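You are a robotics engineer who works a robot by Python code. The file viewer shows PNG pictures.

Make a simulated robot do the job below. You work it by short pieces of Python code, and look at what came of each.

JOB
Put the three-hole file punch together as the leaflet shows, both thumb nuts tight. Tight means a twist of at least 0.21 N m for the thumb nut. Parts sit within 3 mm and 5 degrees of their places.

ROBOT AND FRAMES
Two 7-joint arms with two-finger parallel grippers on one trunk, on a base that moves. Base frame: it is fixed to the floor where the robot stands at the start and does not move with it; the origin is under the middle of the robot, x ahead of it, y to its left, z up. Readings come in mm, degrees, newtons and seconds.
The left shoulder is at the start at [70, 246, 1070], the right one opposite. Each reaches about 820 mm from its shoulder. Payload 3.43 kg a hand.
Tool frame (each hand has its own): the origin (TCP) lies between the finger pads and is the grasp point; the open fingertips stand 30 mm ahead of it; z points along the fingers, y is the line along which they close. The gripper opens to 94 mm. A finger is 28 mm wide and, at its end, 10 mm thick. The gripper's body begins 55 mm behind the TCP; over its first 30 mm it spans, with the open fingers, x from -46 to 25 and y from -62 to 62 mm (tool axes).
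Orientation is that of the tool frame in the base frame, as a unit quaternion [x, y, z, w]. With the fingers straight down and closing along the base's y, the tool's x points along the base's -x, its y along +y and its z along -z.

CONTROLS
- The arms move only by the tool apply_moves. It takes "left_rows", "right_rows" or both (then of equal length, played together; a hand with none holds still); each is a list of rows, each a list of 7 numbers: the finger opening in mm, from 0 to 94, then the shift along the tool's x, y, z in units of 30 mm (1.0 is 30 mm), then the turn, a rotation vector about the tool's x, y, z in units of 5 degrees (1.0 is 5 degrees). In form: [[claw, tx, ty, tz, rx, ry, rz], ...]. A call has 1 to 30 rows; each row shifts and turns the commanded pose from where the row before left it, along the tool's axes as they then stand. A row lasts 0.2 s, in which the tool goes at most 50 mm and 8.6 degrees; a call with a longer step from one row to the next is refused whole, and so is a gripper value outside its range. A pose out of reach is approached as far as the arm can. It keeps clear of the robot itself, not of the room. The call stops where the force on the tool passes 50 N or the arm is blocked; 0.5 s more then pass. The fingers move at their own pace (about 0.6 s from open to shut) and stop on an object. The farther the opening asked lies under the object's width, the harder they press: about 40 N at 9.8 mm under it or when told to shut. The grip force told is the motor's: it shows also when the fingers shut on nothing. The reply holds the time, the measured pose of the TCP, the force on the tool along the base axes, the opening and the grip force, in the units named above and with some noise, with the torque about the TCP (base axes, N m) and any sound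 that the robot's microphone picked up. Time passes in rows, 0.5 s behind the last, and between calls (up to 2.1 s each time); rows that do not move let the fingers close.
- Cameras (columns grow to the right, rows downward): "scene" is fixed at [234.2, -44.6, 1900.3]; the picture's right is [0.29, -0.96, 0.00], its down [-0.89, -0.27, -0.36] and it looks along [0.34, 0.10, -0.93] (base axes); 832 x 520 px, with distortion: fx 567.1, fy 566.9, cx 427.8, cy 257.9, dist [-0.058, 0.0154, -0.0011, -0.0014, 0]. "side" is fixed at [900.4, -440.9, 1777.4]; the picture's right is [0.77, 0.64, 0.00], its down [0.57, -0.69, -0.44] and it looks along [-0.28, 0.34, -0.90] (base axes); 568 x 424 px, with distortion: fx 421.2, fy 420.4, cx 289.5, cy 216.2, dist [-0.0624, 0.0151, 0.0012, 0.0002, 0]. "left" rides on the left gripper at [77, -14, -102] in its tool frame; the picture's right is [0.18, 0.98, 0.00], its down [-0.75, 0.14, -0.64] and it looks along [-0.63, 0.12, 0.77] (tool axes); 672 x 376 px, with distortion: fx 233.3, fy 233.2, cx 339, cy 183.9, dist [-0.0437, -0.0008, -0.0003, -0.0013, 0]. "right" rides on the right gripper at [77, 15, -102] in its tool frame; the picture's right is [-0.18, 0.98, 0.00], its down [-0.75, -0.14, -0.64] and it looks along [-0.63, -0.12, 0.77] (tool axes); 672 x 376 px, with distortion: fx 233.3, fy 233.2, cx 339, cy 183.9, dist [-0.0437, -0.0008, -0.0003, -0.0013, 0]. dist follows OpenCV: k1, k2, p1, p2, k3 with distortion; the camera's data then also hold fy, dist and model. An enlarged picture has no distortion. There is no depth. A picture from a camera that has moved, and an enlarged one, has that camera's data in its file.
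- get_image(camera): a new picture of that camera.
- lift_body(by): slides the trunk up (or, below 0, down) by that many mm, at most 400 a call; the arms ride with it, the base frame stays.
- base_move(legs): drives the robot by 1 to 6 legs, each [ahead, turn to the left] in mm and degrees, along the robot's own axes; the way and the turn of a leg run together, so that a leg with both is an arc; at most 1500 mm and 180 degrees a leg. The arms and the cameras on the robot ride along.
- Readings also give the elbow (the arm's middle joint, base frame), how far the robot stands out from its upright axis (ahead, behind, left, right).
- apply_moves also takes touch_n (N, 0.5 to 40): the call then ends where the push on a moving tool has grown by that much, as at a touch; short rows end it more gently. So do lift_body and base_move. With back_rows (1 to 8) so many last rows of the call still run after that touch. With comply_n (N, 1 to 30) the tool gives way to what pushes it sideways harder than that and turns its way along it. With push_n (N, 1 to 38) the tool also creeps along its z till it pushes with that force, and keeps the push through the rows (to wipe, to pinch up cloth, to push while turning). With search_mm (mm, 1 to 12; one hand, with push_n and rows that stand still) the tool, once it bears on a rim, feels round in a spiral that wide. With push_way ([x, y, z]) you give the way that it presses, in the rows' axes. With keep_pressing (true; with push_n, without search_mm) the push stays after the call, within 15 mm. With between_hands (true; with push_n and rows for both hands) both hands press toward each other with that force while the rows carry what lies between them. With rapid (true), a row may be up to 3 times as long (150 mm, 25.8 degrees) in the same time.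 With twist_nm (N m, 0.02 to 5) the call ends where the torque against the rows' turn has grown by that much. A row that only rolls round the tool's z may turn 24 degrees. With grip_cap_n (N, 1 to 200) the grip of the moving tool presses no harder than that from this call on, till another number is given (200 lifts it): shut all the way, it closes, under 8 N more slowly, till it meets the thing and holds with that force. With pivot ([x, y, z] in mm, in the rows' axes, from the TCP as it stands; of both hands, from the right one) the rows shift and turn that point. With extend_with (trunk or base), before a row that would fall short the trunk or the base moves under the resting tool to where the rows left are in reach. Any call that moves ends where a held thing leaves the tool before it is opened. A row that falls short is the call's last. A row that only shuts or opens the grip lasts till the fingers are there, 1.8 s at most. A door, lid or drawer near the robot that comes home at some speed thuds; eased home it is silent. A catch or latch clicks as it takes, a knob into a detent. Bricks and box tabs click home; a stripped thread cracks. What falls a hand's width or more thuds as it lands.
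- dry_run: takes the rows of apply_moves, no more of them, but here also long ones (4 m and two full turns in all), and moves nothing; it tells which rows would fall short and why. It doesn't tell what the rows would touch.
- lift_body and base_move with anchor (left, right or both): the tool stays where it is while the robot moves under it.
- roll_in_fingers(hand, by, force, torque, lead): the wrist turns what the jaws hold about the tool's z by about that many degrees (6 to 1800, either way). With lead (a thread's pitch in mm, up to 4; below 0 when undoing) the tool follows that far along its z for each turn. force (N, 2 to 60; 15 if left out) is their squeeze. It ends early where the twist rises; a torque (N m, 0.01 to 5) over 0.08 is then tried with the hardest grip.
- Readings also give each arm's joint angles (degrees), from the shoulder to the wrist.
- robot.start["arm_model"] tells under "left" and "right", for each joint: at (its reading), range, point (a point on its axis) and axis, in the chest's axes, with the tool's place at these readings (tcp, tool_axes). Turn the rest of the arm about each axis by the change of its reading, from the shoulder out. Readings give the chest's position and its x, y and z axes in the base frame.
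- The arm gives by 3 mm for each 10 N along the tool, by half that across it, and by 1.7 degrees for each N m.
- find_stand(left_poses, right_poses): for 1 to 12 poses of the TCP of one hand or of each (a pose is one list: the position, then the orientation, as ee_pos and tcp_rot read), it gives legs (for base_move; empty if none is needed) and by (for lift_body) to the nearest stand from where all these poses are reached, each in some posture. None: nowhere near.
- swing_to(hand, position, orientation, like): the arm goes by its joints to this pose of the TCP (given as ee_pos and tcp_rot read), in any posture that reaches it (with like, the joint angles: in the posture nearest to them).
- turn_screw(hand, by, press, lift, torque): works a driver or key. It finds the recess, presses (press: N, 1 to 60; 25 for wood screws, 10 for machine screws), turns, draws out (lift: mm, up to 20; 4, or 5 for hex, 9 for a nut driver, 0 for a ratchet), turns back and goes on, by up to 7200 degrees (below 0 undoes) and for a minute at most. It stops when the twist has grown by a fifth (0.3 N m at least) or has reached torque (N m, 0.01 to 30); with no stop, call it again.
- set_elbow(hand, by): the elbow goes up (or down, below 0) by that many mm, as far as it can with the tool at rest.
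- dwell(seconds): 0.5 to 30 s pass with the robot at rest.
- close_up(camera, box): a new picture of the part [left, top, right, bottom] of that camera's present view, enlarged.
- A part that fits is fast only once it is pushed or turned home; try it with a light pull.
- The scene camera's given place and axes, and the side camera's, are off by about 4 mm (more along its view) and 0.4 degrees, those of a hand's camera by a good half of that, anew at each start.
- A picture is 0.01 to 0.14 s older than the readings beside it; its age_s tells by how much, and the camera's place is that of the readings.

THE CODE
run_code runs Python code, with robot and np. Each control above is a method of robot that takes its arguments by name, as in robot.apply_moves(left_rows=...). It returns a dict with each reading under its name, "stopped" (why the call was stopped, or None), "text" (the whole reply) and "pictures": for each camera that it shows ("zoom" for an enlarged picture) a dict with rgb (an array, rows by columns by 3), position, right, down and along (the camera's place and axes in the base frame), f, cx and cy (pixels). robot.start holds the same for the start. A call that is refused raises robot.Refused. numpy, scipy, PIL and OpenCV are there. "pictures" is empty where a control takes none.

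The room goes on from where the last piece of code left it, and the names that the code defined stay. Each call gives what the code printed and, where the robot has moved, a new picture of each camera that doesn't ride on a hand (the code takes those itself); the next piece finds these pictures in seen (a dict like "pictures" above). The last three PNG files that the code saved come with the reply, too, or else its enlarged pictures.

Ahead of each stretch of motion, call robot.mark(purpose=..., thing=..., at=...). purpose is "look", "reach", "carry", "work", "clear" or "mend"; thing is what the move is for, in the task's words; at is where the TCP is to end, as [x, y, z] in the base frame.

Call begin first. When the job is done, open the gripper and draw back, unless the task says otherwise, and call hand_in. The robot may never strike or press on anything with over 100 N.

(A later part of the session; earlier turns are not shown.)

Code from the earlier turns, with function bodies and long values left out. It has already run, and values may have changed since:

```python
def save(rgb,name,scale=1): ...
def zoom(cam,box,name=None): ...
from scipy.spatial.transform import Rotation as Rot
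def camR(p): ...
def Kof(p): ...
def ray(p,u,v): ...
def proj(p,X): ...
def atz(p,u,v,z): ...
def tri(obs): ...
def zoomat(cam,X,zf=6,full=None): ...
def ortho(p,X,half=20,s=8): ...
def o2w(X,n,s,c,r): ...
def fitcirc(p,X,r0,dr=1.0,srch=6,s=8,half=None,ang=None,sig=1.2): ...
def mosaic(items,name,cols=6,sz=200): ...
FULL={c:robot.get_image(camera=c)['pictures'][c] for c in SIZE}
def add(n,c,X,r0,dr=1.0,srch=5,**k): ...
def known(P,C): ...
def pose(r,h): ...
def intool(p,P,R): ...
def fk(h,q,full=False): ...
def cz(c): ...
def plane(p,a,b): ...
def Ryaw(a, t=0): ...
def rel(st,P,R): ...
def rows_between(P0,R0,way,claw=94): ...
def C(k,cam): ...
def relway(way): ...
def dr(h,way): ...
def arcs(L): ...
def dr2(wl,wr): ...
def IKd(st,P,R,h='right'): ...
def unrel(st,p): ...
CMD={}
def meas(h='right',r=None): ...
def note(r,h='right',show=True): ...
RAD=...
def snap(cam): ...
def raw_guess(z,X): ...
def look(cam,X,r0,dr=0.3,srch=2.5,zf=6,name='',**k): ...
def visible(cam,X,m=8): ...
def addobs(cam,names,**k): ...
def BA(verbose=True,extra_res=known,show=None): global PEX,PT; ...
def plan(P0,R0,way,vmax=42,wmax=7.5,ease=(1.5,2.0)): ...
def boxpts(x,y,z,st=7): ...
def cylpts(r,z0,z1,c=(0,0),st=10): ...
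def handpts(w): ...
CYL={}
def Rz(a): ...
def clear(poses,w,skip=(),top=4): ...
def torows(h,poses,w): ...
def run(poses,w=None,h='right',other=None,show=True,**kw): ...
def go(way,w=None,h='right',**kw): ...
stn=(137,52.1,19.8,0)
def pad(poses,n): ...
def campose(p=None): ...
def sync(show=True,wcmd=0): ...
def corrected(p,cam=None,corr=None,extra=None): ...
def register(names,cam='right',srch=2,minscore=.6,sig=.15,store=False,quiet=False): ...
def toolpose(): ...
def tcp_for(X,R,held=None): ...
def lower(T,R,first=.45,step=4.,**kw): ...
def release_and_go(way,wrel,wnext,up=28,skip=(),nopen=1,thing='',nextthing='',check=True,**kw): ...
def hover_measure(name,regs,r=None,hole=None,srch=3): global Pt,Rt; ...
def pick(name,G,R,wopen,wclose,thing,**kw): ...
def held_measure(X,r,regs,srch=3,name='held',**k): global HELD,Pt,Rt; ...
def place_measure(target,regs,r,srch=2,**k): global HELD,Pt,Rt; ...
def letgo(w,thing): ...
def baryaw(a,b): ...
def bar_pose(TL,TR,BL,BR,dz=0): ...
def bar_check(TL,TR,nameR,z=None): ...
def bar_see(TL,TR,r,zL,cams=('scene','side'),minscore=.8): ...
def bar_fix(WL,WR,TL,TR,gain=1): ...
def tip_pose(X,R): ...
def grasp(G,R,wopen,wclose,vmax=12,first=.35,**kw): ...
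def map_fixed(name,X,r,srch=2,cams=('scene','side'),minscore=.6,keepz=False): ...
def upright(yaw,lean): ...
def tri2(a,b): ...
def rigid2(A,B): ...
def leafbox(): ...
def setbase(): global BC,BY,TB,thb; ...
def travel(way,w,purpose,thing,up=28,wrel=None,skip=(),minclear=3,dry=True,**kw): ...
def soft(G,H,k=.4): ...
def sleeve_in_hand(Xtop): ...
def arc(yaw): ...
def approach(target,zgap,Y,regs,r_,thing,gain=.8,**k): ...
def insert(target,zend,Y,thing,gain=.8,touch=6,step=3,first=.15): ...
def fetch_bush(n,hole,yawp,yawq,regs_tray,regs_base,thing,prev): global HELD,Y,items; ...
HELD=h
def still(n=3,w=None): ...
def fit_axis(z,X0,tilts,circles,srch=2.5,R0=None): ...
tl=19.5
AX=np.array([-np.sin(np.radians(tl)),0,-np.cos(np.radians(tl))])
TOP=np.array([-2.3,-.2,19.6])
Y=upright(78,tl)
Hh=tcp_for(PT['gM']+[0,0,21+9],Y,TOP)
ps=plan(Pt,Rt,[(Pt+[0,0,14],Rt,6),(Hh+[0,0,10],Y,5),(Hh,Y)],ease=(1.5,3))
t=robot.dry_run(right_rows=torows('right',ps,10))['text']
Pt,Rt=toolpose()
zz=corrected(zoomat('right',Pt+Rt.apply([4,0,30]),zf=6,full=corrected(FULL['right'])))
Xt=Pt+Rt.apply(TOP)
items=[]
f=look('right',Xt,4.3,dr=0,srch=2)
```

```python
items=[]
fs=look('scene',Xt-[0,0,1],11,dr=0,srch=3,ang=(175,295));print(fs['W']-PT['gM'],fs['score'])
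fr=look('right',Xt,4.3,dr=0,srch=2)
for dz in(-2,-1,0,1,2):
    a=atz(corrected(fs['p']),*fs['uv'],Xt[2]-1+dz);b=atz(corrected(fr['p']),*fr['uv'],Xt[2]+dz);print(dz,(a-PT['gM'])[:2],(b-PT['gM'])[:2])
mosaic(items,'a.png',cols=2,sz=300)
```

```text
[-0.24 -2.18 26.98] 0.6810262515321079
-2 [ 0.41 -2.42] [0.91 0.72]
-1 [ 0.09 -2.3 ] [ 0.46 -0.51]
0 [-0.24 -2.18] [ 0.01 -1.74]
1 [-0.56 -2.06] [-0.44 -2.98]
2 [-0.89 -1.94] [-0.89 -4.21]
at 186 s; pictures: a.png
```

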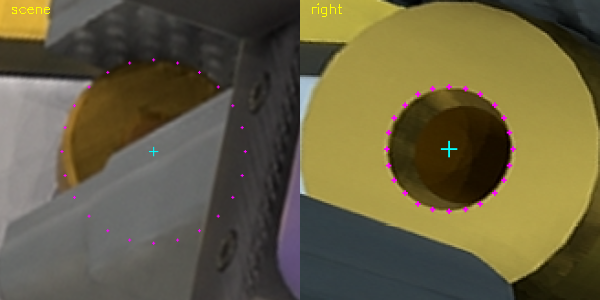

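```python
Wtop=PT['gM']+[-.15,-2.1,28.3];TOP=Rt.inv().apply(Wtop-Pt);print(TOP)
def bush_see(hole,yaw,regs):
    global Pt,Rt
    snap('right');register(regs+[(hole,(40-yaw,140-yaw))],srch=1.5);Pt,Rt=toolpose();CMD['right']=(Pt,Rt)
    X=Pt+Rt.apply(TOP);ft=look('right',X,4.3,dr=0,srch=1.5,name='top');fb=look('right',X-[0,0,20.6],7,dr=0,srch=1.5,ang=(35-yaw,145-yaw),name='tip')
    print('pred',X-PT[hole],'top',ft['W']-PT[hole],round(ft['score'],2),'tip',fb['W']-PT[hole],round(fb['score'],2));return X-PT[hole]
T=Pt+[.1,1.8,-5.3]
robot.mark(purpose='mend',thing='second brass bush',at=list(map(float,T)))
r=run(plan(*CMD['right'],[(T,Y)],vmax=3))
items=[];off=bush_see('gM',78,['bush1','ypL'])
snap('scene');fs=look('scene',PT['gM']+off-[0,0,1],11,dr=0,srch=2,ang=(175,295));print(fs['W']-PT['gM'],fs['score'])
mosaic(items,'a.png',cols=6,sz=220)
```

```text
[-2.09 -0.17 19.18]
t=187.4 right P=[ 564.3 -169.6  886.4] w=19.9 g=38.6 F=[-0.9, 0.4, 0.5] T=[0.02, -0.05, -0.01] q=[148.2, 128.9, 44.5, 139.4, -51.4, -127.1, 10.7] stopped=None dP=[ 0.63  2.   -0.43] dR=[-0.22 -0.28  0.34]
   | right joints allow a turn about the tool's z of: [180.0, -200.0]
reg [ 0.22 -0.68 -0.29 -0.    0.07 -0.1 ] {'bush1': ((-0.02, -0.14), 0.85), 'ypL': ((-0.02, 0.07), 1.14), 'gM': ((0.02, 0.03), 1.43)}
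pred [ 0.52  0.18 22.63] top [ 0.56  0.15 22.63] 1.42 tip [0.43 0.49 2.03] 1.14
[ 0.09  0.08 21.63] 0.6954430989200547
at 187 s; pictures: scene, side, a.png
```

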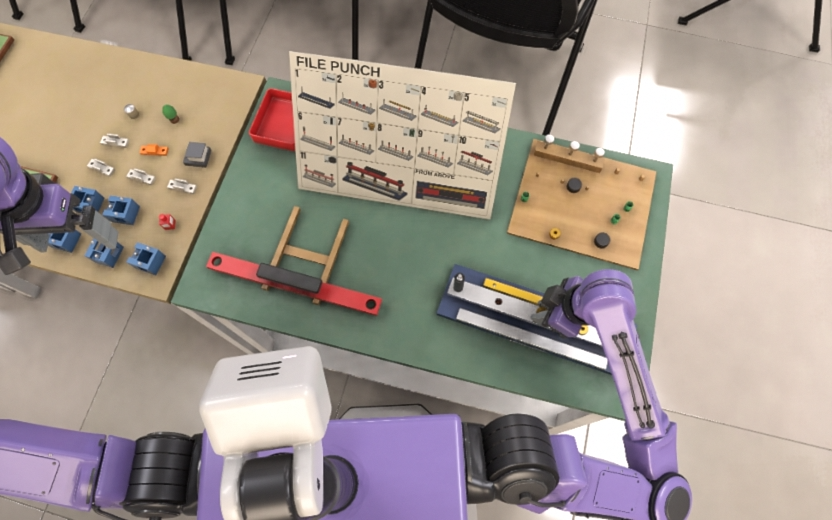

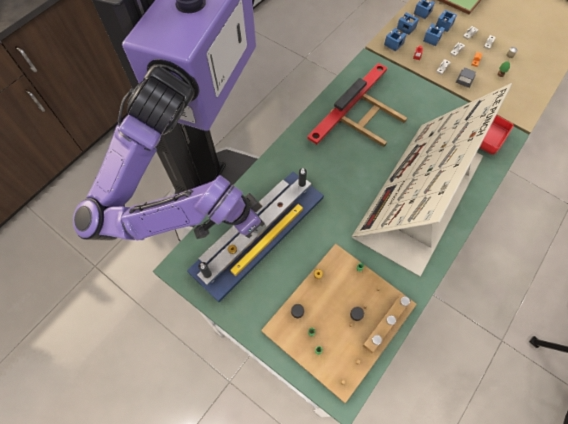

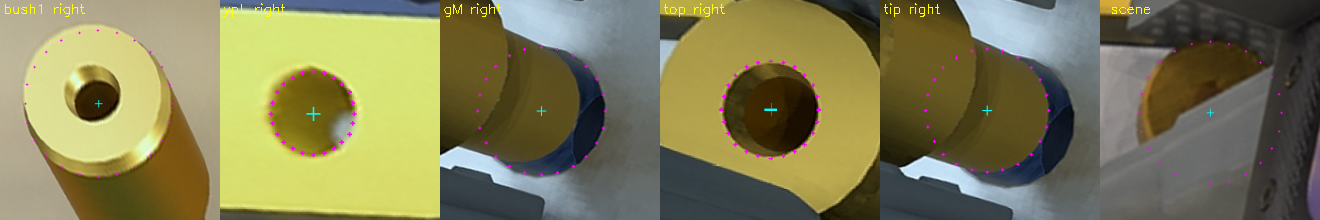

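```python
T=Pt+[-.4,-.35,-8]
robot.mark(purpose='mend',thing='second brass bush: into the hole',at=list(map(float,T)))
r=lower(T,Y,first=.12,step=1.8,touch_n=4)
snap('right');items=[];register(['bush1','ypL']);Pt,Rt=toolpose();X=Pt+Rt.apply(TOP);ft=look('right',X,4.3,dr=0,srch=1.5,name='top');print(X-PT['gM'],ft['W']-PT['gM'])
zz=corrected(zoomat('right',Pt+Rt.apply([4,0,30]),zf=6,full=corrected(FULL['right'])));save(zz['rgb'],'b.png',1.5)
```

```text
t=188.8 right P=[ 563.7 -171.7  878.4] w=19.9 g=38.7 F=[0.4, 1.0, 1.6] T=[-0.03, -0.01, -0.02] q=[148.0, 129.9, 43.5, 139.1, -52.7, -126.6, 10.0] stopped=None dP=[-0.01 -0.17 -0.03] dR=[ 0.16  0.1  -0.17]
   | right joints allow a turn about the tool's z of: [180.0, -200.0]
reg [ 0.16 -0.56 -0.47 -0.01  0.04 -0.04] {'bush1': ((-0.01, -0.07), 0.89), 'ypL': ((-0.01, 0.05), 1.18)}
[ 0.21 -0.1  15.38] [ 0.21 -0.13 15.38]
at 189 s; pictures: scene, side, b.png
```

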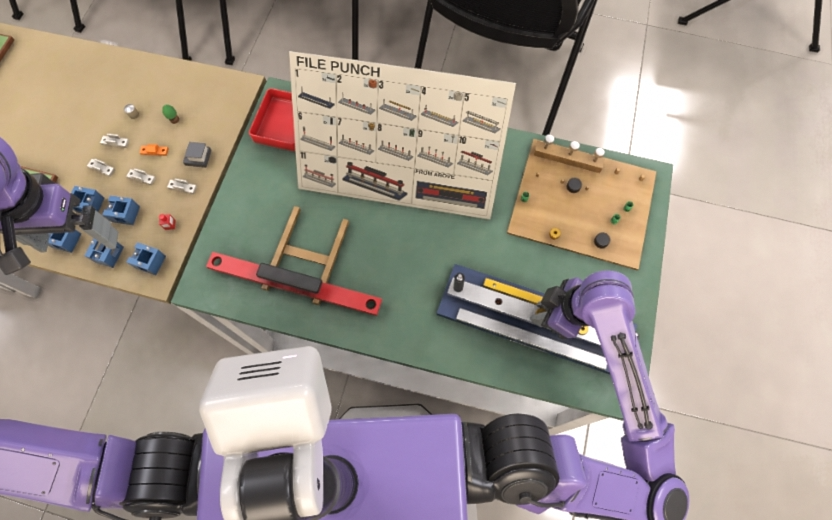

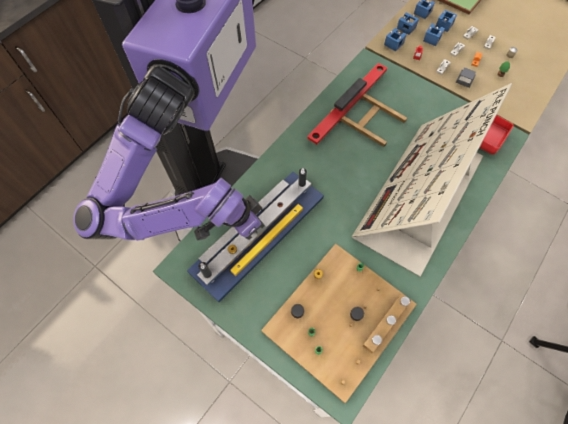

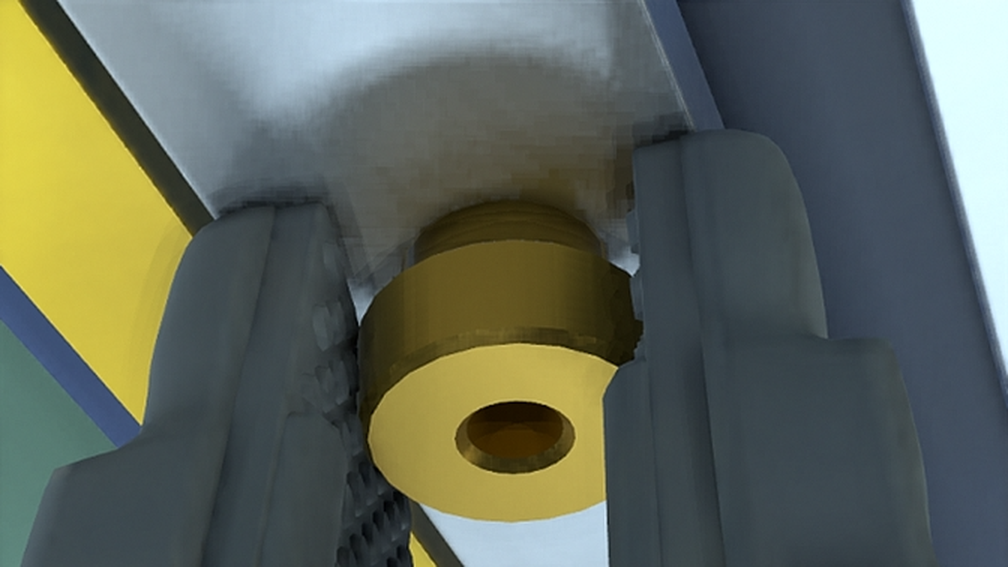

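```python
CMD['right']=(Pt-[0,0,.5],Rt)
robot.mark(purpose='clear',thing='second brass bush',at=list(map(float,Pt)));run([CMD['right']]*2,34)
snap('right');items=[];register(['bush1','ypL']);Pt,Rt=toolpose()
ft=look('right',PT['gM']+[0,0,8.9],4.3,dr=0,srch=2.5,name='top');print(ft['W']-PT['gM'],ft['score'])
zz=corrected(zoomat('right',Pt+Rt.apply([4,0,30]),zf=5,full=corrected(FULL['right'])));save(zz['rgb'],'b.png',1.5)
```

```text
t=189.6 right P=[ 563.5 -171.6  878.3] w=34.2 g=0.0 F=[0.0, -0.3, 3.1] T=[-0.02, -0.06, -0.05] q=[148.0, 130.0, 43.5, 139.1, -52.9, -126.5, 9.9] stopped=None dP=[-0.45 -0.08 -0.36] dR=[ 0.01 -0.32 -0.08]
   | left_mean force: [-0.2, -0.21, -0.13] | right_mean force: [0.28, 0.18, 2.58] | right joints allow a turn about the tool's z of: [180.0, -200.0]
reg [ 0.2  -0.63 -0.47 -0.01  0.03 -0.04] {'bush1': ((-0.01, -0.06), 0.92), 'ypL': ((-0.01, 0.03), 1.13)}
[0.97 0.09 8.9 ] 1.4722449297391065
at 190 s; pictures: scene, side, b.png
```

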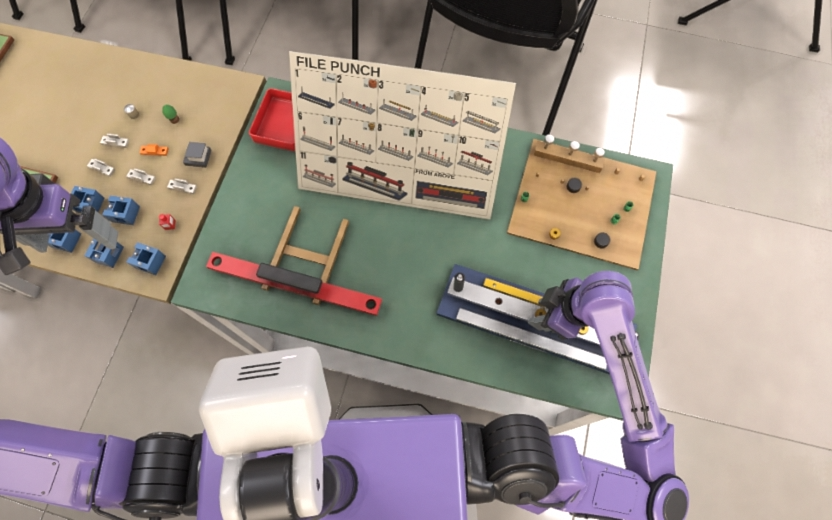

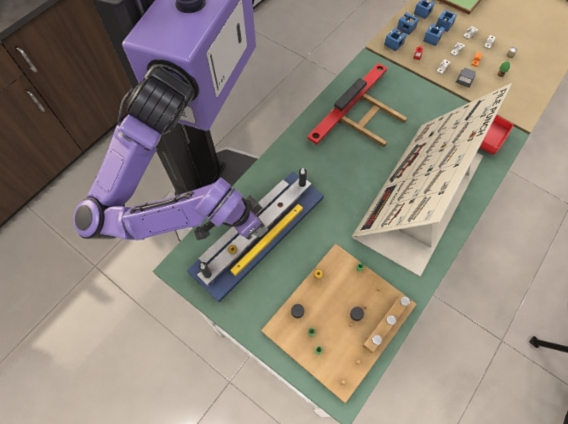

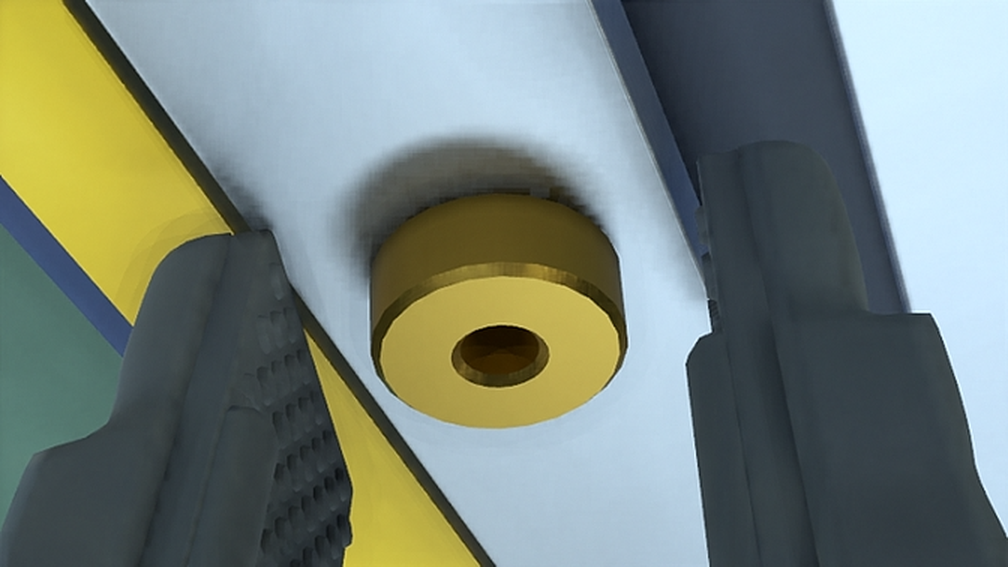

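```python
CYL['buM']=(PT['gM']+[0,0,9],11);CMD['right']=(Pt-[0,0,.7],Rt)
Y=Ryaw(30);H=PT['bush1']+[0,0,48]
travel([(np.array([615,-168,925]),Ryaw(60,11),40),(H+[-20,-3,30],Y,20),(H+[0,0,10],Y,5),(H,Y)],32,'reach','third brass bush',up=34,wrel=34,skip=['plate'],ease=(1.5,3))
items=[];hover_measure('bush1',['bush1','nut2','nut1'])
snap('scene');snap('side')
map_fixed('gL',PT['gL'],7.4,keepz=True);RAD['gL']=7.49;map_fixed('buM',PT['gM']+[0,0,7.9],3.3);map_fixed('buR',PT['gR']+[0,0,7.9],3.3);map_fixed('postL',PT['postL'],3,keepz=True)
mosaic(items,'a.png',cols=6,sz=200)
```

```text
11 rows [('buM', 8.6, 0), ('bush1', 18.7, 10), ('postR', 25.9, 0), ('yellow', 27.0, 0), ('board', 39.3, 10), ('table', 44.8, 10)]
t=192.3 right P=[ 749.4 -155.   876.8] w=32.2 g=0.1 F=[1.2, -0.4, -0.8] T=[-0.01, 0.03, 0.01] q=[132.0, 62.9, 36.4, 95.4, -47.3, -88.2, 37.2] stopped=None dP=[-2.49  1.23  0.54] dR=[-0.08 -0.14  0.02]
   | right joints allow a turn about the tool's z of: [210.0, -220.0]
  weak nut1 0.13
reg [-0.43 -0.83 -0.18 -0.01  0.01 -0.02] {'bush1': ((-0.05, 0.01), 0.88), 'nut2': ((-0.01, -0.08), 0.81)}
bush1 d [0.03 0.06 0.  ] 0.88 tool [ 751.03 -156.03  876.59] cmd [ 751.89 -156.23  876.26]
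gL [570.26 -80.26 846.4 ] d [0.56 0.09 0.  ] None [('scene', np.float64(1.42)), ('side', np.float64(1.22))]
buM [ 566.25 -163.54  854.3 ] d [ 0.72 -0.31  0.  ] None [('scene', np.float64(1.12))]
buR [ 561.87 -245.79  854.25] d [ 0.28  0.27 -0.05] [0.03 0.03] [('scene', np.float64(1.19)), ('side', np.float64(1.12))]
postL [574.29   2.11 915.94] d [0.09 0.03 0.  ] None [('scene', np.float64(1.2)), ('side', np.float64(1.11))]
at 192 s; pictures: scene, side, a.png
```

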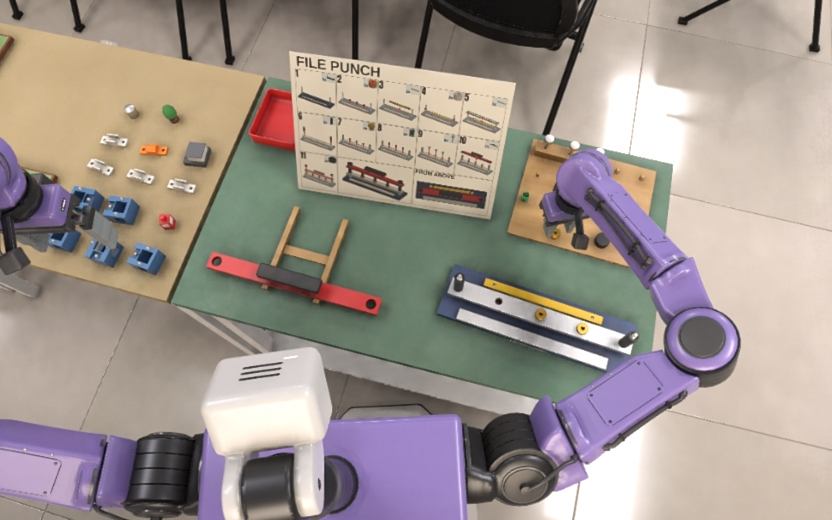

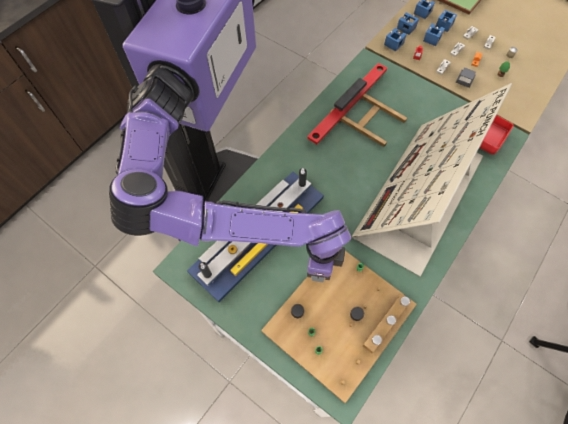

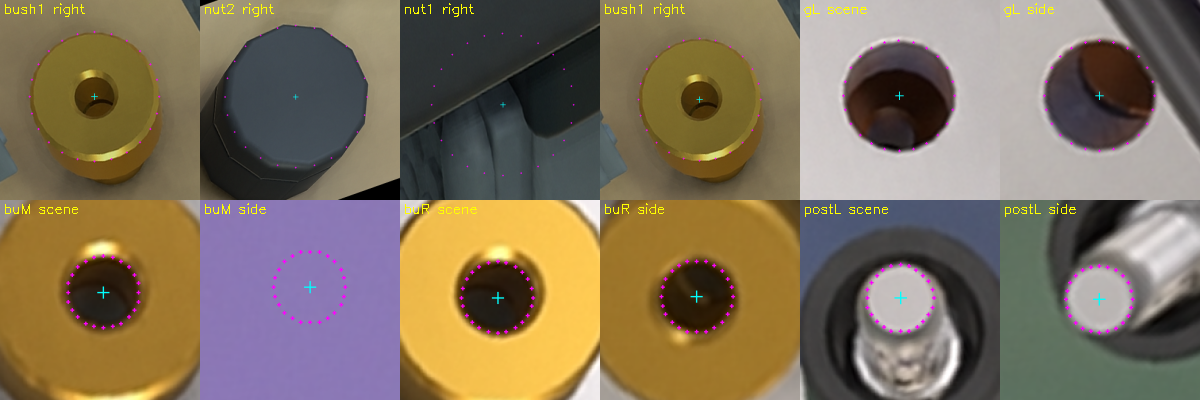

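```python
items=[]
r=pick('bush1',soft(PT['bush1']+[0,0,24.4],H),Y,32,10,'third brass bush',vmax=9)
f=held_measure(PT['bush1'],3.3,['nut2'])
assert 19<r['right_width']<23 and abs(HELD[1])<1
del CYL['bush1']
Y=Ryaw(15);Hh=tcp_for(PT['gL']+[0,0,19.7+8],Y)
travel([(np.array([Hh[0]+65,Hh[1]-22,930]),Y,45),(Hh+[0,0,24],Y,14),(Hh+[0,0,12],Y,4),(Hh,Y)],10,'carry','third brass bush',up=50,ease=(1.5,4))
regs=['buM','buR','postL','ypR',('gL',(25,125))]
f,h=place_measure(PT['gL'],regs,3.3);HELD=h
f,h=approach(PT['gL'],19.7+3.5,Y,regs,3.3,'third brass bush',gain=.7)
fb=look('right',f['W']-[0,0,19.6],7,dr=0,srch=1.5,ang=(30,120),name='tip');print('tip',fb['W']-PT['gL'],fb['score'])
mosaic(items,'a.png',cols=8,sz=160);save(zoomat('right',PT['gL']+[0,0,8],zf=5)['rgb'],'c.png',1.3)
```

```text
t=194.3 right P=[ 751.4 -156.   852.7] w=20.1 g=40.4 F=[-0.2, -1.1, 0.2] T=[-0.01, 0.0, -0.01] q=[129.0, 62.4, 35.9, 94.9, -49.5, -84.0, 35.5] stopped=None dP=[-0.15  0.15  0.04] dR=[-0.08 -0.14  0.02]
   | left_mean force: [-0.05, 0.09, 0.06] | right_mean force: [0.08, 0.09, 0.0] | right joints allow a turn about the tool's z of: [210.0, -210.0]
reg [ 0.23 -0.29  0.33 -0.01 -0.01 -0.  ] {'nut2': ((-0.04, 0.04), 0.85)}
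held [ 0.3  -0.11 23.98] 0.84 moved [-0.03 -0.12  0.  ] tool-cmd [ 0.5   0.   -0.42] [ 0.08 -0.05  0.07]
10 rows [('plate', 21.8, 9), ('board', 27.3, 0), ('table', 32.8, 0), ('yellow', 37.1, 9)]
t=196.9 right P=[570.1 -79.8 898.7] w=20.1 g=39.8 F=[-0.4, 0.7, 0.0] T=[0.02, -0.01, -0.01] q=[151.0, 71.9, 30.0, 135.4, -50.8, -94.1, 86.6] stopped=None dP=[-0.43  0.28  0.62] dR=[-0.1  -0.13 -0.3 ]
   | right joints allow a turn about the tool's z of: [110.0, -260.0]
reg [ 0.39  0.17 -1.2   0.1   0.   -0.04] {'buM': ((-0.01, -0.12), 1.17), 'buR': ((0.22, -0.05), 1.51), 'postL': ((0.02, 0.1), 1.3), 'ypR': ((-0.08, 0.03), 1.03), 'gL': ((-0.1, 0.03), 1.82)}
held [ 0.35 -0.03 23.98] was [ 0.3  -0.11 23.98] 0.97 offset [-0.39  0.57 28.71] tool-cmd [-0.38  0.49  1.01] [ 0.04 -0.14 -0.32]
t=197.9 right P=[572.3 -79.5 893.1] w=20.1 g=39.9 F=[-0.2, 0.6, -0.2] T=[0.0, -0.02, 0.01] q=[150.0, 71.7, 29.8, 135.0, -52.0, -93.1, 85.5] stopped=None dP=[ 1.88  0.49 -0.48] dR=[ 0.01 -0.11  0.17]
   | right joints allow a turn about the tool's z of: [190.0, -260.0]
reg [ 0.3  -0.69 -0.45  0.03  0.   -0.09] {'buM': ((-0.02, -0.11), 1.24), 'buR': ((0.22, -0.04), 1.57), 'postL': ((-0.03, 0.11), 1.28), 'ypR': ((-0.14, 0.03), 1.1), 'gL': ((-0.01, 0.0), 1.49)}
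held [ 0.33 -0.1  23.98] was [ 0.35 -0.03 23.98] 0.97 offset [ 1.68  0.08 23.16] tool-cmd [ 1.77 -0.04 -0.04] [ 0.08 -0.13  0.23]
tip [1.84 0.12 3.56] 0.9018420485356368
at 198 s; pictures: scene, side, a.png, c.png
```

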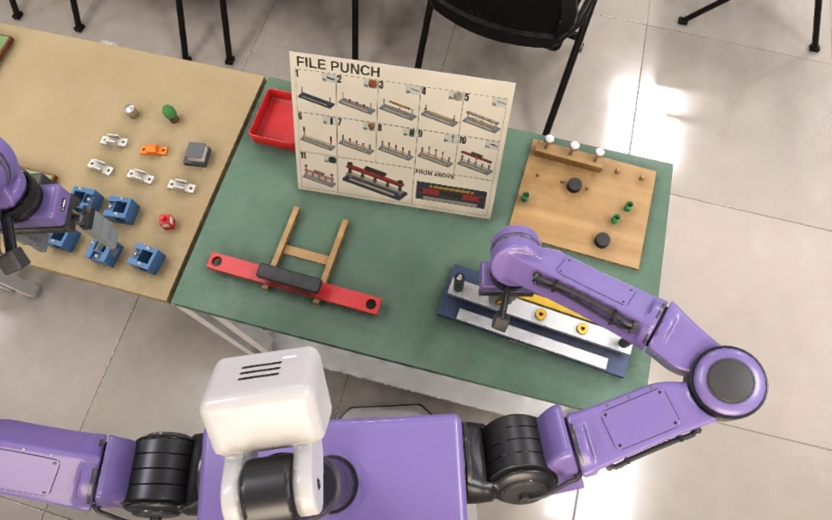

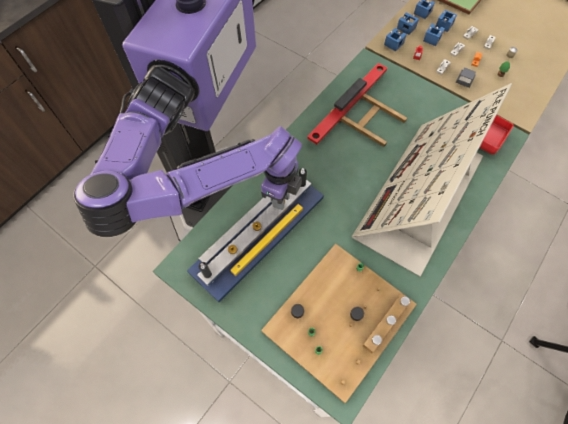

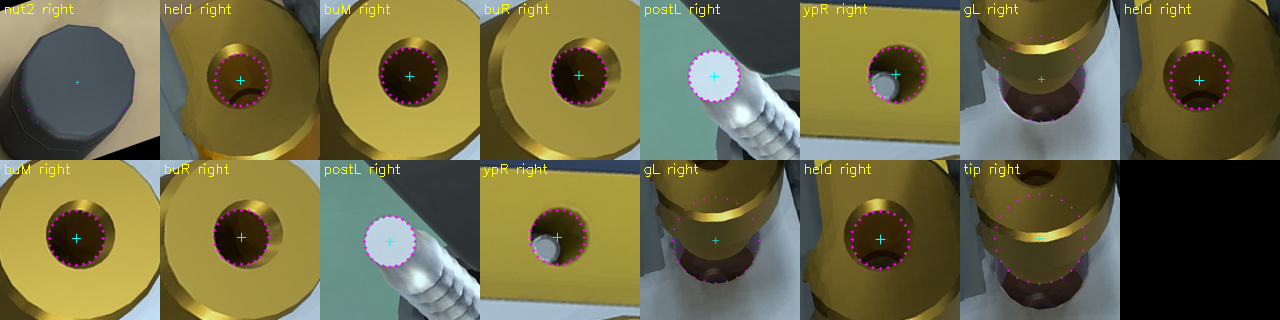

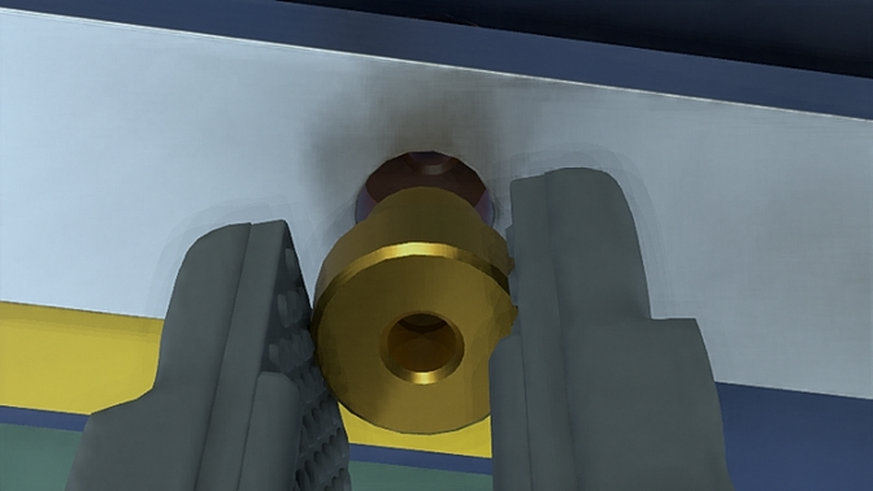

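```python
regs=['buM','postL','ypR',('gL',(25,125))]
items=[];f,h=approach(PT['gL'],19.7+1.6,Y,regs,3.3,'third brass bush',gain=1.0)
fb=look('right',f['W']-[0,0,19.6],7,dr=0,srch=1.5,ang=(30,120),name='tip');print('tip',fb['W']-PT['gL'],fb['score'])
mosaic(items,'a.png',cols=8,sz=160)
```

```text
t=198.6 right P=[569.7 -78.9 891.2] w=20.1 g=39.7 F=[0.0, 0.0, -1.0] T=[0.0, -0.01, -0.01] q=[149.8, 71.8, 29.7, 135.4, -52.5, -92.7, 85.8] stopped=None dP=[-0.84  1.28 -0.48] dR=[ 0.01 -0.11  0.29]
   | right joints allow a turn about the tool's z of: [190.0, -260.0]
reg [ 0.94 -0.59 -0.28  0.02 -0.01 -0.04] {'buM': ((0.03, -0.12), 1.25), 'postL': ((-0.03, 0.06), 1.34), 'ypR': ((0.01, 0.02), 1.08), 'gL': ((-0.03, 0.05), 1.13)}
held [ 0.35 -0.06 23.98] was [ 0.35 -0.03 23.98] 1.01 offset [-0.36  0.57 20.72] tool-cmd [-0.33  0.63 -0.58] [ 0.02 -0.05  0.23]
tip [-1.05 -0.12  1.12] 1.1225200111725244
at 199 s; pictures: scene, side, a.png
```

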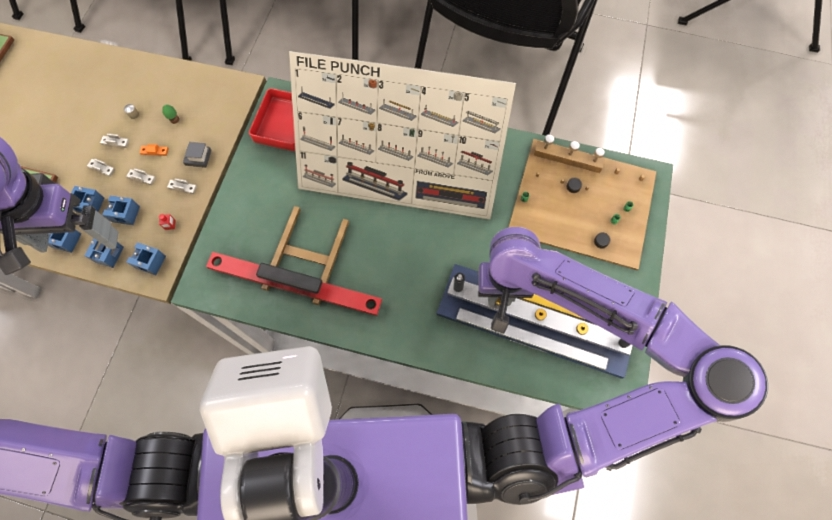

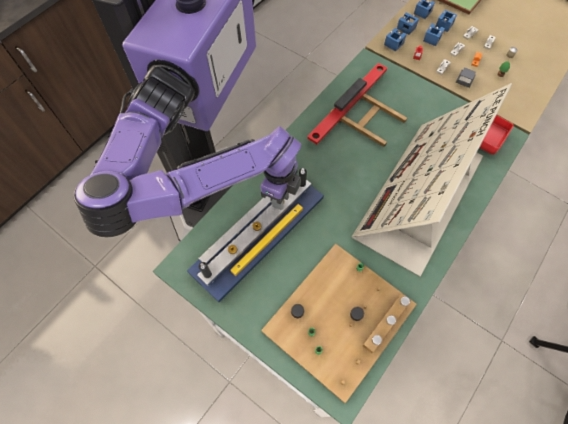

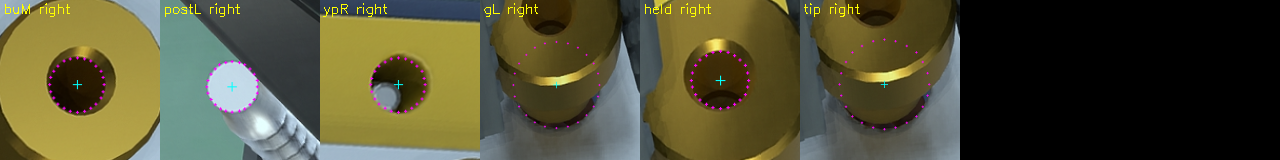

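```python
T=Pt+[.25,-.5,7.9-1.6-20.7]
ps=[(Pt+[.25,-.5,-.3],Y),(Pt+[.25,-.5,-.9],Y),(Pt+[.25,-.5,-1.7],Y),(Pt+[.25,-.5,-2.8],Y)]+plan(Pt+[.25,-.5,-2.8],Y,[(T,Y)],vmax=3,ease=(0,1))
robot.mark(purpose='carry',thing='third brass bush',at=list(map(float,T)))
r=run(ps,touch_n=4)
items=[];f,h=place_measure(PT['gL'],['buM','postL','ypR'],3.3)
save(zoomat('right',PT['gL']+[0,0,4],zf=4)['rgb'],'c.png',1.3)
```

```text
t=201.1 right P=[569.6 -80.2 879.4] w=20.1 g=39.9 F=[-0.1, 0.3, -0.2] T=[-0.01, -0.01, -0.04] q=[148.3, 71.7, 28.7, 135.5, -55.3, -90.6, 85.6] stopped=stopped in row 9 (right hand): the force on the tool changed by as much as was asked; the commanded pose now lies on the row's line, as far along as the tool got dP=[-0.85 -0.15  2.71] dR=[ 0.01 -0.11 -0.18]
   | right joints allow a turn about the tool's z of: [190.0, -260.0] | stopped in row 9 (right hand): the force on the tool changed by as much as was asked; the commanded pose now lies on the row's line, as far along as the tool got
reg [ 0.84  0.44 -0.37  0.12  0.01 -0.04] {'buM': ((0.03, -0.1), 1.26), 'postL': ((-0.04, 0.13), 1.34), 'ypR': ((0.03, -0.0), 1.07)}
held [ 0.35 -0.03 23.98] was [ 0.35 -0.03 23.98] 1.0 offset [-0.29 -0.36  8.19] tool-cmd [ 0.69 -0.31 -0.83] [-0.    0.09 -0.09]
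at 201 s; pictures: scene, side, c.png
```

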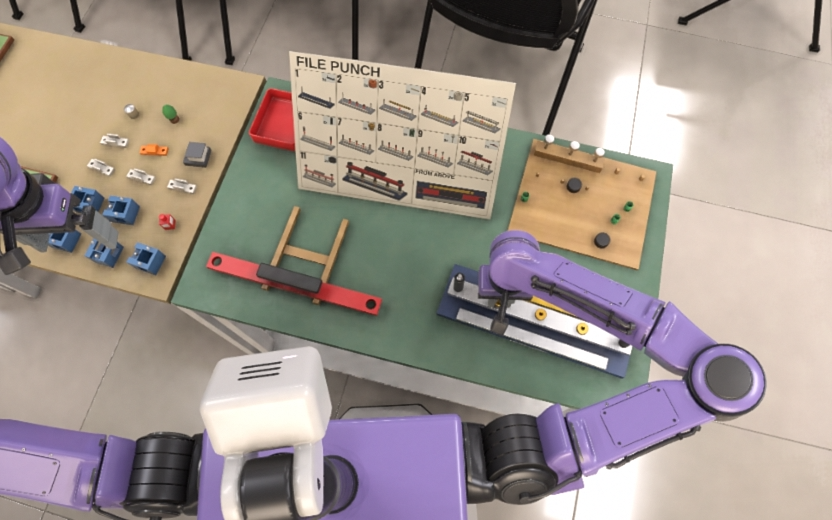

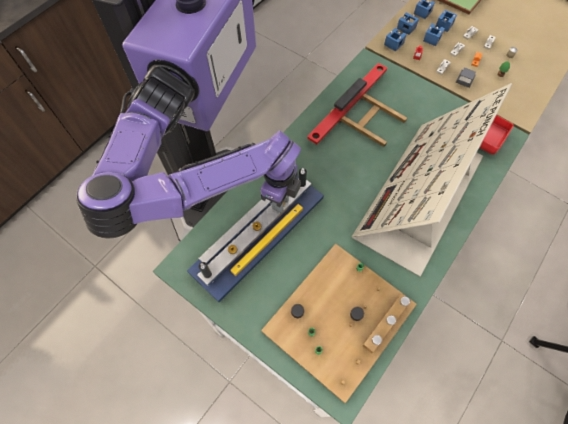

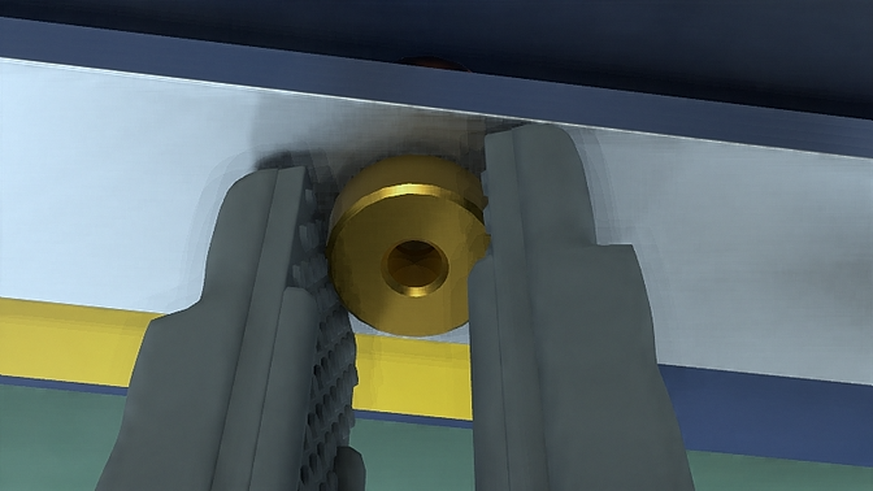

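```python
PT['buL']=f['W']*[1,1,0]+[0,0,854.3];RAD['buL']=3.3;CYL['buL']=(PT['buL']+[0,0,1],11)
for n in('spr1','spr2','spr3'):
    print(n,round(IKd(stn,PT[n]+[0,0,18],Ryaw(0))),[(yw,)+clear([(PT[n]+[0,0,18],Ryaw(yw)),(PT[n]+[0,0,48],Ryaw(yw)),(PT[n]+[0,0,80],Ryaw(yw))],28,skip=[n,'board','table'],top=1)[0][:2] for yw in(-40,-20,0,20,45,60,75,90)])
```

```text
spr1 539 [(-40, 'leaflet', 3.3), (-20, 'leaflet', -2.4), (0, 'leaflet', 0.9), (20, 'leaflet', -2.2), (45, 'leaflet', 9.8), (60, 'leaflet', 13.9), (75, 'leaflet', 13.0), (90, 'leaflet', 17.0)]
spr2 552 [(-40, 'spr3', 21.7), (-20, 'spr3', 21.8), (0, 'spr3', 16.0), (20, 'spr3', 9.0), (45, 'spr3', 8.4), (60, 'spr3', 9.3), (75, 'spr3', 8.4), (90, 'spr3', 7.5)]
spr3 593 [(-40, 'spr2', 21.7), (-20, 'spr2', 21.8), (0, 'spr2', 16.0), (20, 'spr2', 8.9), (45, 'spr2', 7.7), (60, 'spr2', 8.7), (75, 'spr2', 7.7), (90, 'spr2', 6.7)]
at 201 s; pictures: none, as the robot has not moved
```

```python
letgo(32,'third brass bush')
Y=Ryaw(70);H=PT['spr1']+[0,0,46]
travel([(np.array([640,-92,922]),Ryaw(35),45),(H+[-22,-8,28],Y,20),(H+[0,0,10],Y,5),(H,Y)],28,'reach','green spring',up=34,wrel=32,skip=['plate'],ease=(1.5,3))
snap('right');snap('scene');snap('side');items=[]
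for n in('buL','buM','buR'): map_fixed(n,PT[n],3.3,keepz=True)
register(['buL','postL','ypL','pin1'],sig=.25);Pt,Rt=toolpose();print(Pt-CMD['right'][0]);CMD['right']=(Pt,Rt)
f=look('right',PT['spr1'],7.2,dr=.5,srch=2.5,name='top');print(f['W']-PT['spr1'],f['r'],f['score'])
fb=look('right',PT['spr1']*[1,1,0]+[0,0,809],7.2,dr=.0,srch=2.5,ang=arc(70),name='foot');print(fb['W']-PT['spr1'],fb['score'])
mosaic(items,'a.png',cols=6,sz=200);save(FULL['right']['rgb'],'b.png',1.6);save(zoomat('right',PT['spr1']-[0,0,10])['rgb'],'c.png',1.3)
```

```text
t=201.8 right P=[569.9 -80.  879.3] w=31.9 g=0.0 F=[-0.9, -0.9, 0.1] T=[0.0, 0.01, 0.01] q=[148.0, 71.3, 28.8, 135.1, -54.8, -90.6, 85.4] stopped=None dP=[-0.39  0.51  0.73] dR=[-0.17  0.35  0.09]
   | left_mean force: [-0.04, 0.11, 0.25] | right_mean force: [-0.14, -0.25, 0.23] | right joints allow a turn about the tool's z of: [190.0, -260.0]
12 rows [('buL', 7.7, 0), ('leaflet', 15.8, 11), ('spr1', 17.3, 11), ('yellow', 30.0, 0), ('postL', 32.2, 0), ('board', 38.4, 11)]
t=204.7 right P=[818.  -77.2 874.7] w=28.1 g=0.0 F=[-0.3, 0.0, 0.1] T=[-0.05, -0.02, 0.02] q=[113.5, 44.5, 50.5, 72.5, -40.4, -89.2, -4.9] stopped=None dP=[-0.34  0.1  -0.67] dR=[-0.04  0.25  0.21]
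   | right joints allow a turn about the tool's z of: [230.0, -180.0]
buL [569.95 -80.62 854.3 ] d [-0.03  0.    0.  ] None [('scene', np.float64(1.05))]
buM [ 566.18 -163.48  854.3 ] d [-0.06  0.06  0.  ] None [('scene', np.float64(1.14))]
buR [ 561.84 -245.76  854.25] d [-0.03  0.03  0.  ] None [('side', np.float64(1.11))]
  weak buL 0.03
  weak postL 0.03
reg [ 0.09 -1.82 -0.28 -0.02  0.01 -0.03] {'pin1': ((-0.07, -0.1), 1.07)}
[-0.95 -1.15 -0.57]
[-0.19  0.31  0.  ] 6.54375 0.7422372541240351
[ -0.88  -0.69 -20.37] 0.8132372322300995
at 205 s; pictures: scene, side, a.png, b.png, c.png
```

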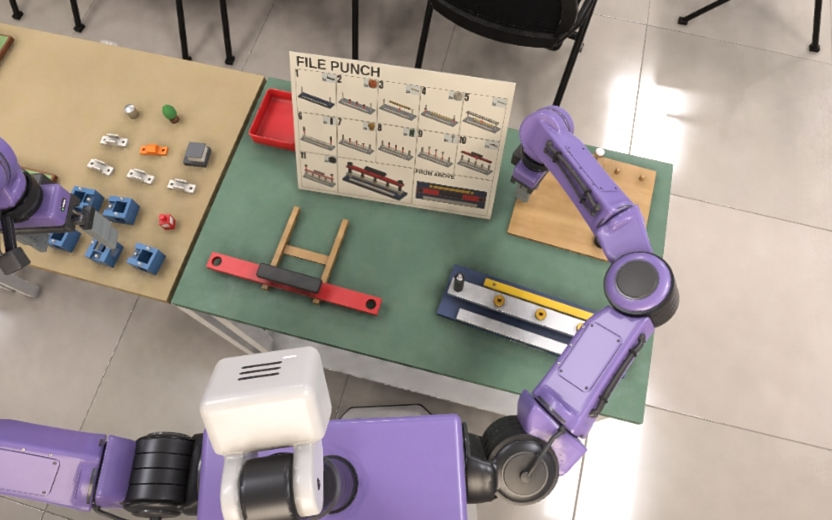

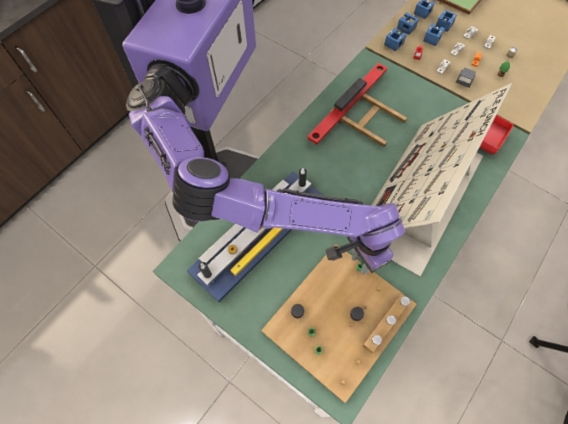

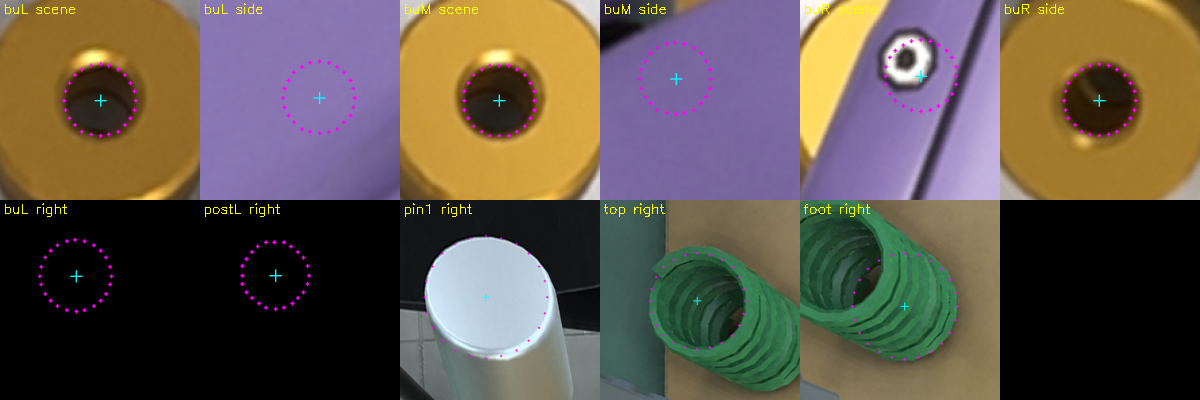

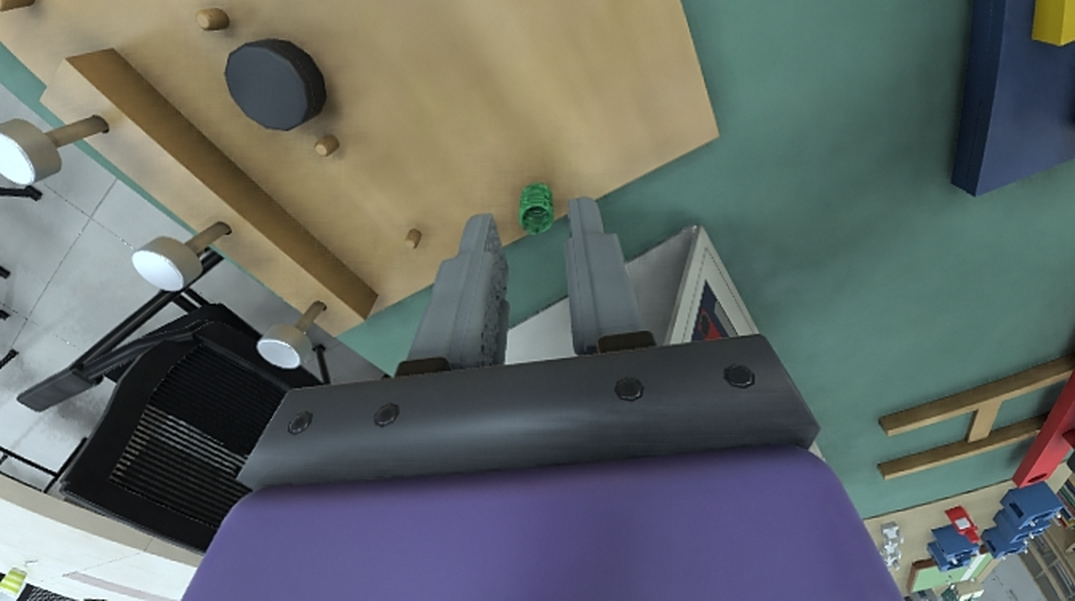

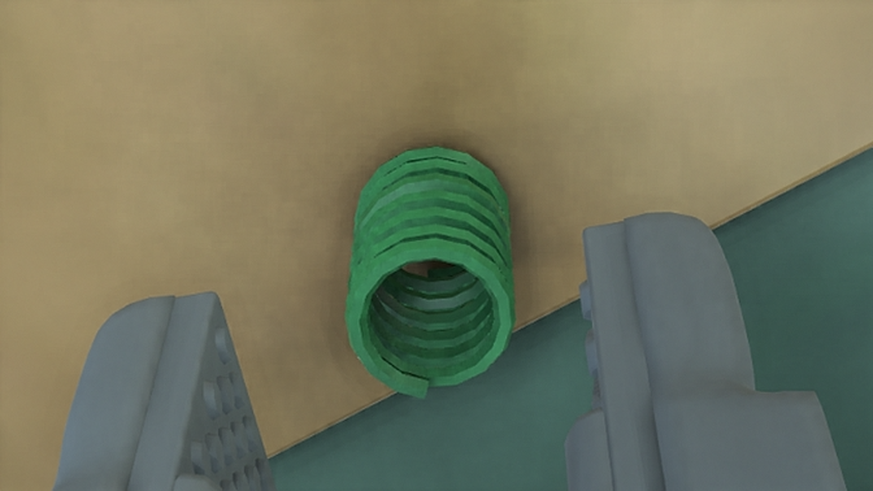

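```python
def spring_measure(yaw,Xf,srch=2):
    fb=look('right',Xf,7.2,dr=0,srch=srch,ang=(30-yaw,150-yaw),name='foot');ft=look('right',fb['W']+[0,0,20.6],5.5,dr=0,srch=srch,name='top')
    print('foot',fb['W'],round(fb['score'],2),'top-foot',ft['W']-fb['W'],round(ft['score'],2));return fb['W']
items=[];S=np.array([817.7,-77.8,847.])
r=pick('spr1',soft(S,H),Y,28,10.5,'green spring',vmax=9)
snap('right');register(['nut1','pin2','pin3'],sig=.35);Pt,Rt=toolpose();print(Pt-CMD['right'][0]);CMD['right']=(Pt,Rt)
Wf=spring_measure(70,np.array([817.7,-77.8,809]));HELD=Rt.inv().apply(Wf-Pt);print('held foot',HELD)
mosaic(items,'a.png',cols=6,sz=200);save(zoomat('right',Wf+[0,0,10])['rgb'],'c.png',1.3)
```

```text
t=207.0 right P=[817.7 -77.3 845.8] w=14.5 g=17.4 F=[0.3, 0.1, 0.3] T=[0.01, 0.01, 0.0] q=[110.8, 44.1, 49.6, 72.2, -42.7, -84.6, -6.6] stopped=None dP=[ 0.38  0.96 -1.2 ] dR=[-0.12 -0.23 -0.11]
   | left_mean force: [0.15, -0.27, -0.13] | right_mean force: [0.12, -0.12, 0.1] | right joints allow a turn about the tool's z of: [230.0, -170.0]
reg [ 0.5  -1.6   0.38 -0.01 -0.02 -0.03] {'nut1': ((-0.09, 0.14), 0.82), 'pin2': ((-0.13, -0.19), 0.67)}
[ 1.9  0.5 -0.9]
foot [819.79 -76.8  809.  ] 0.9 top-foot [-0.56 -1.16 20.6 ] 0.6
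held foot [-1.1  -0.12 37.1 ]
at 207 s; pictures: scene, side, a.png, c.png
```

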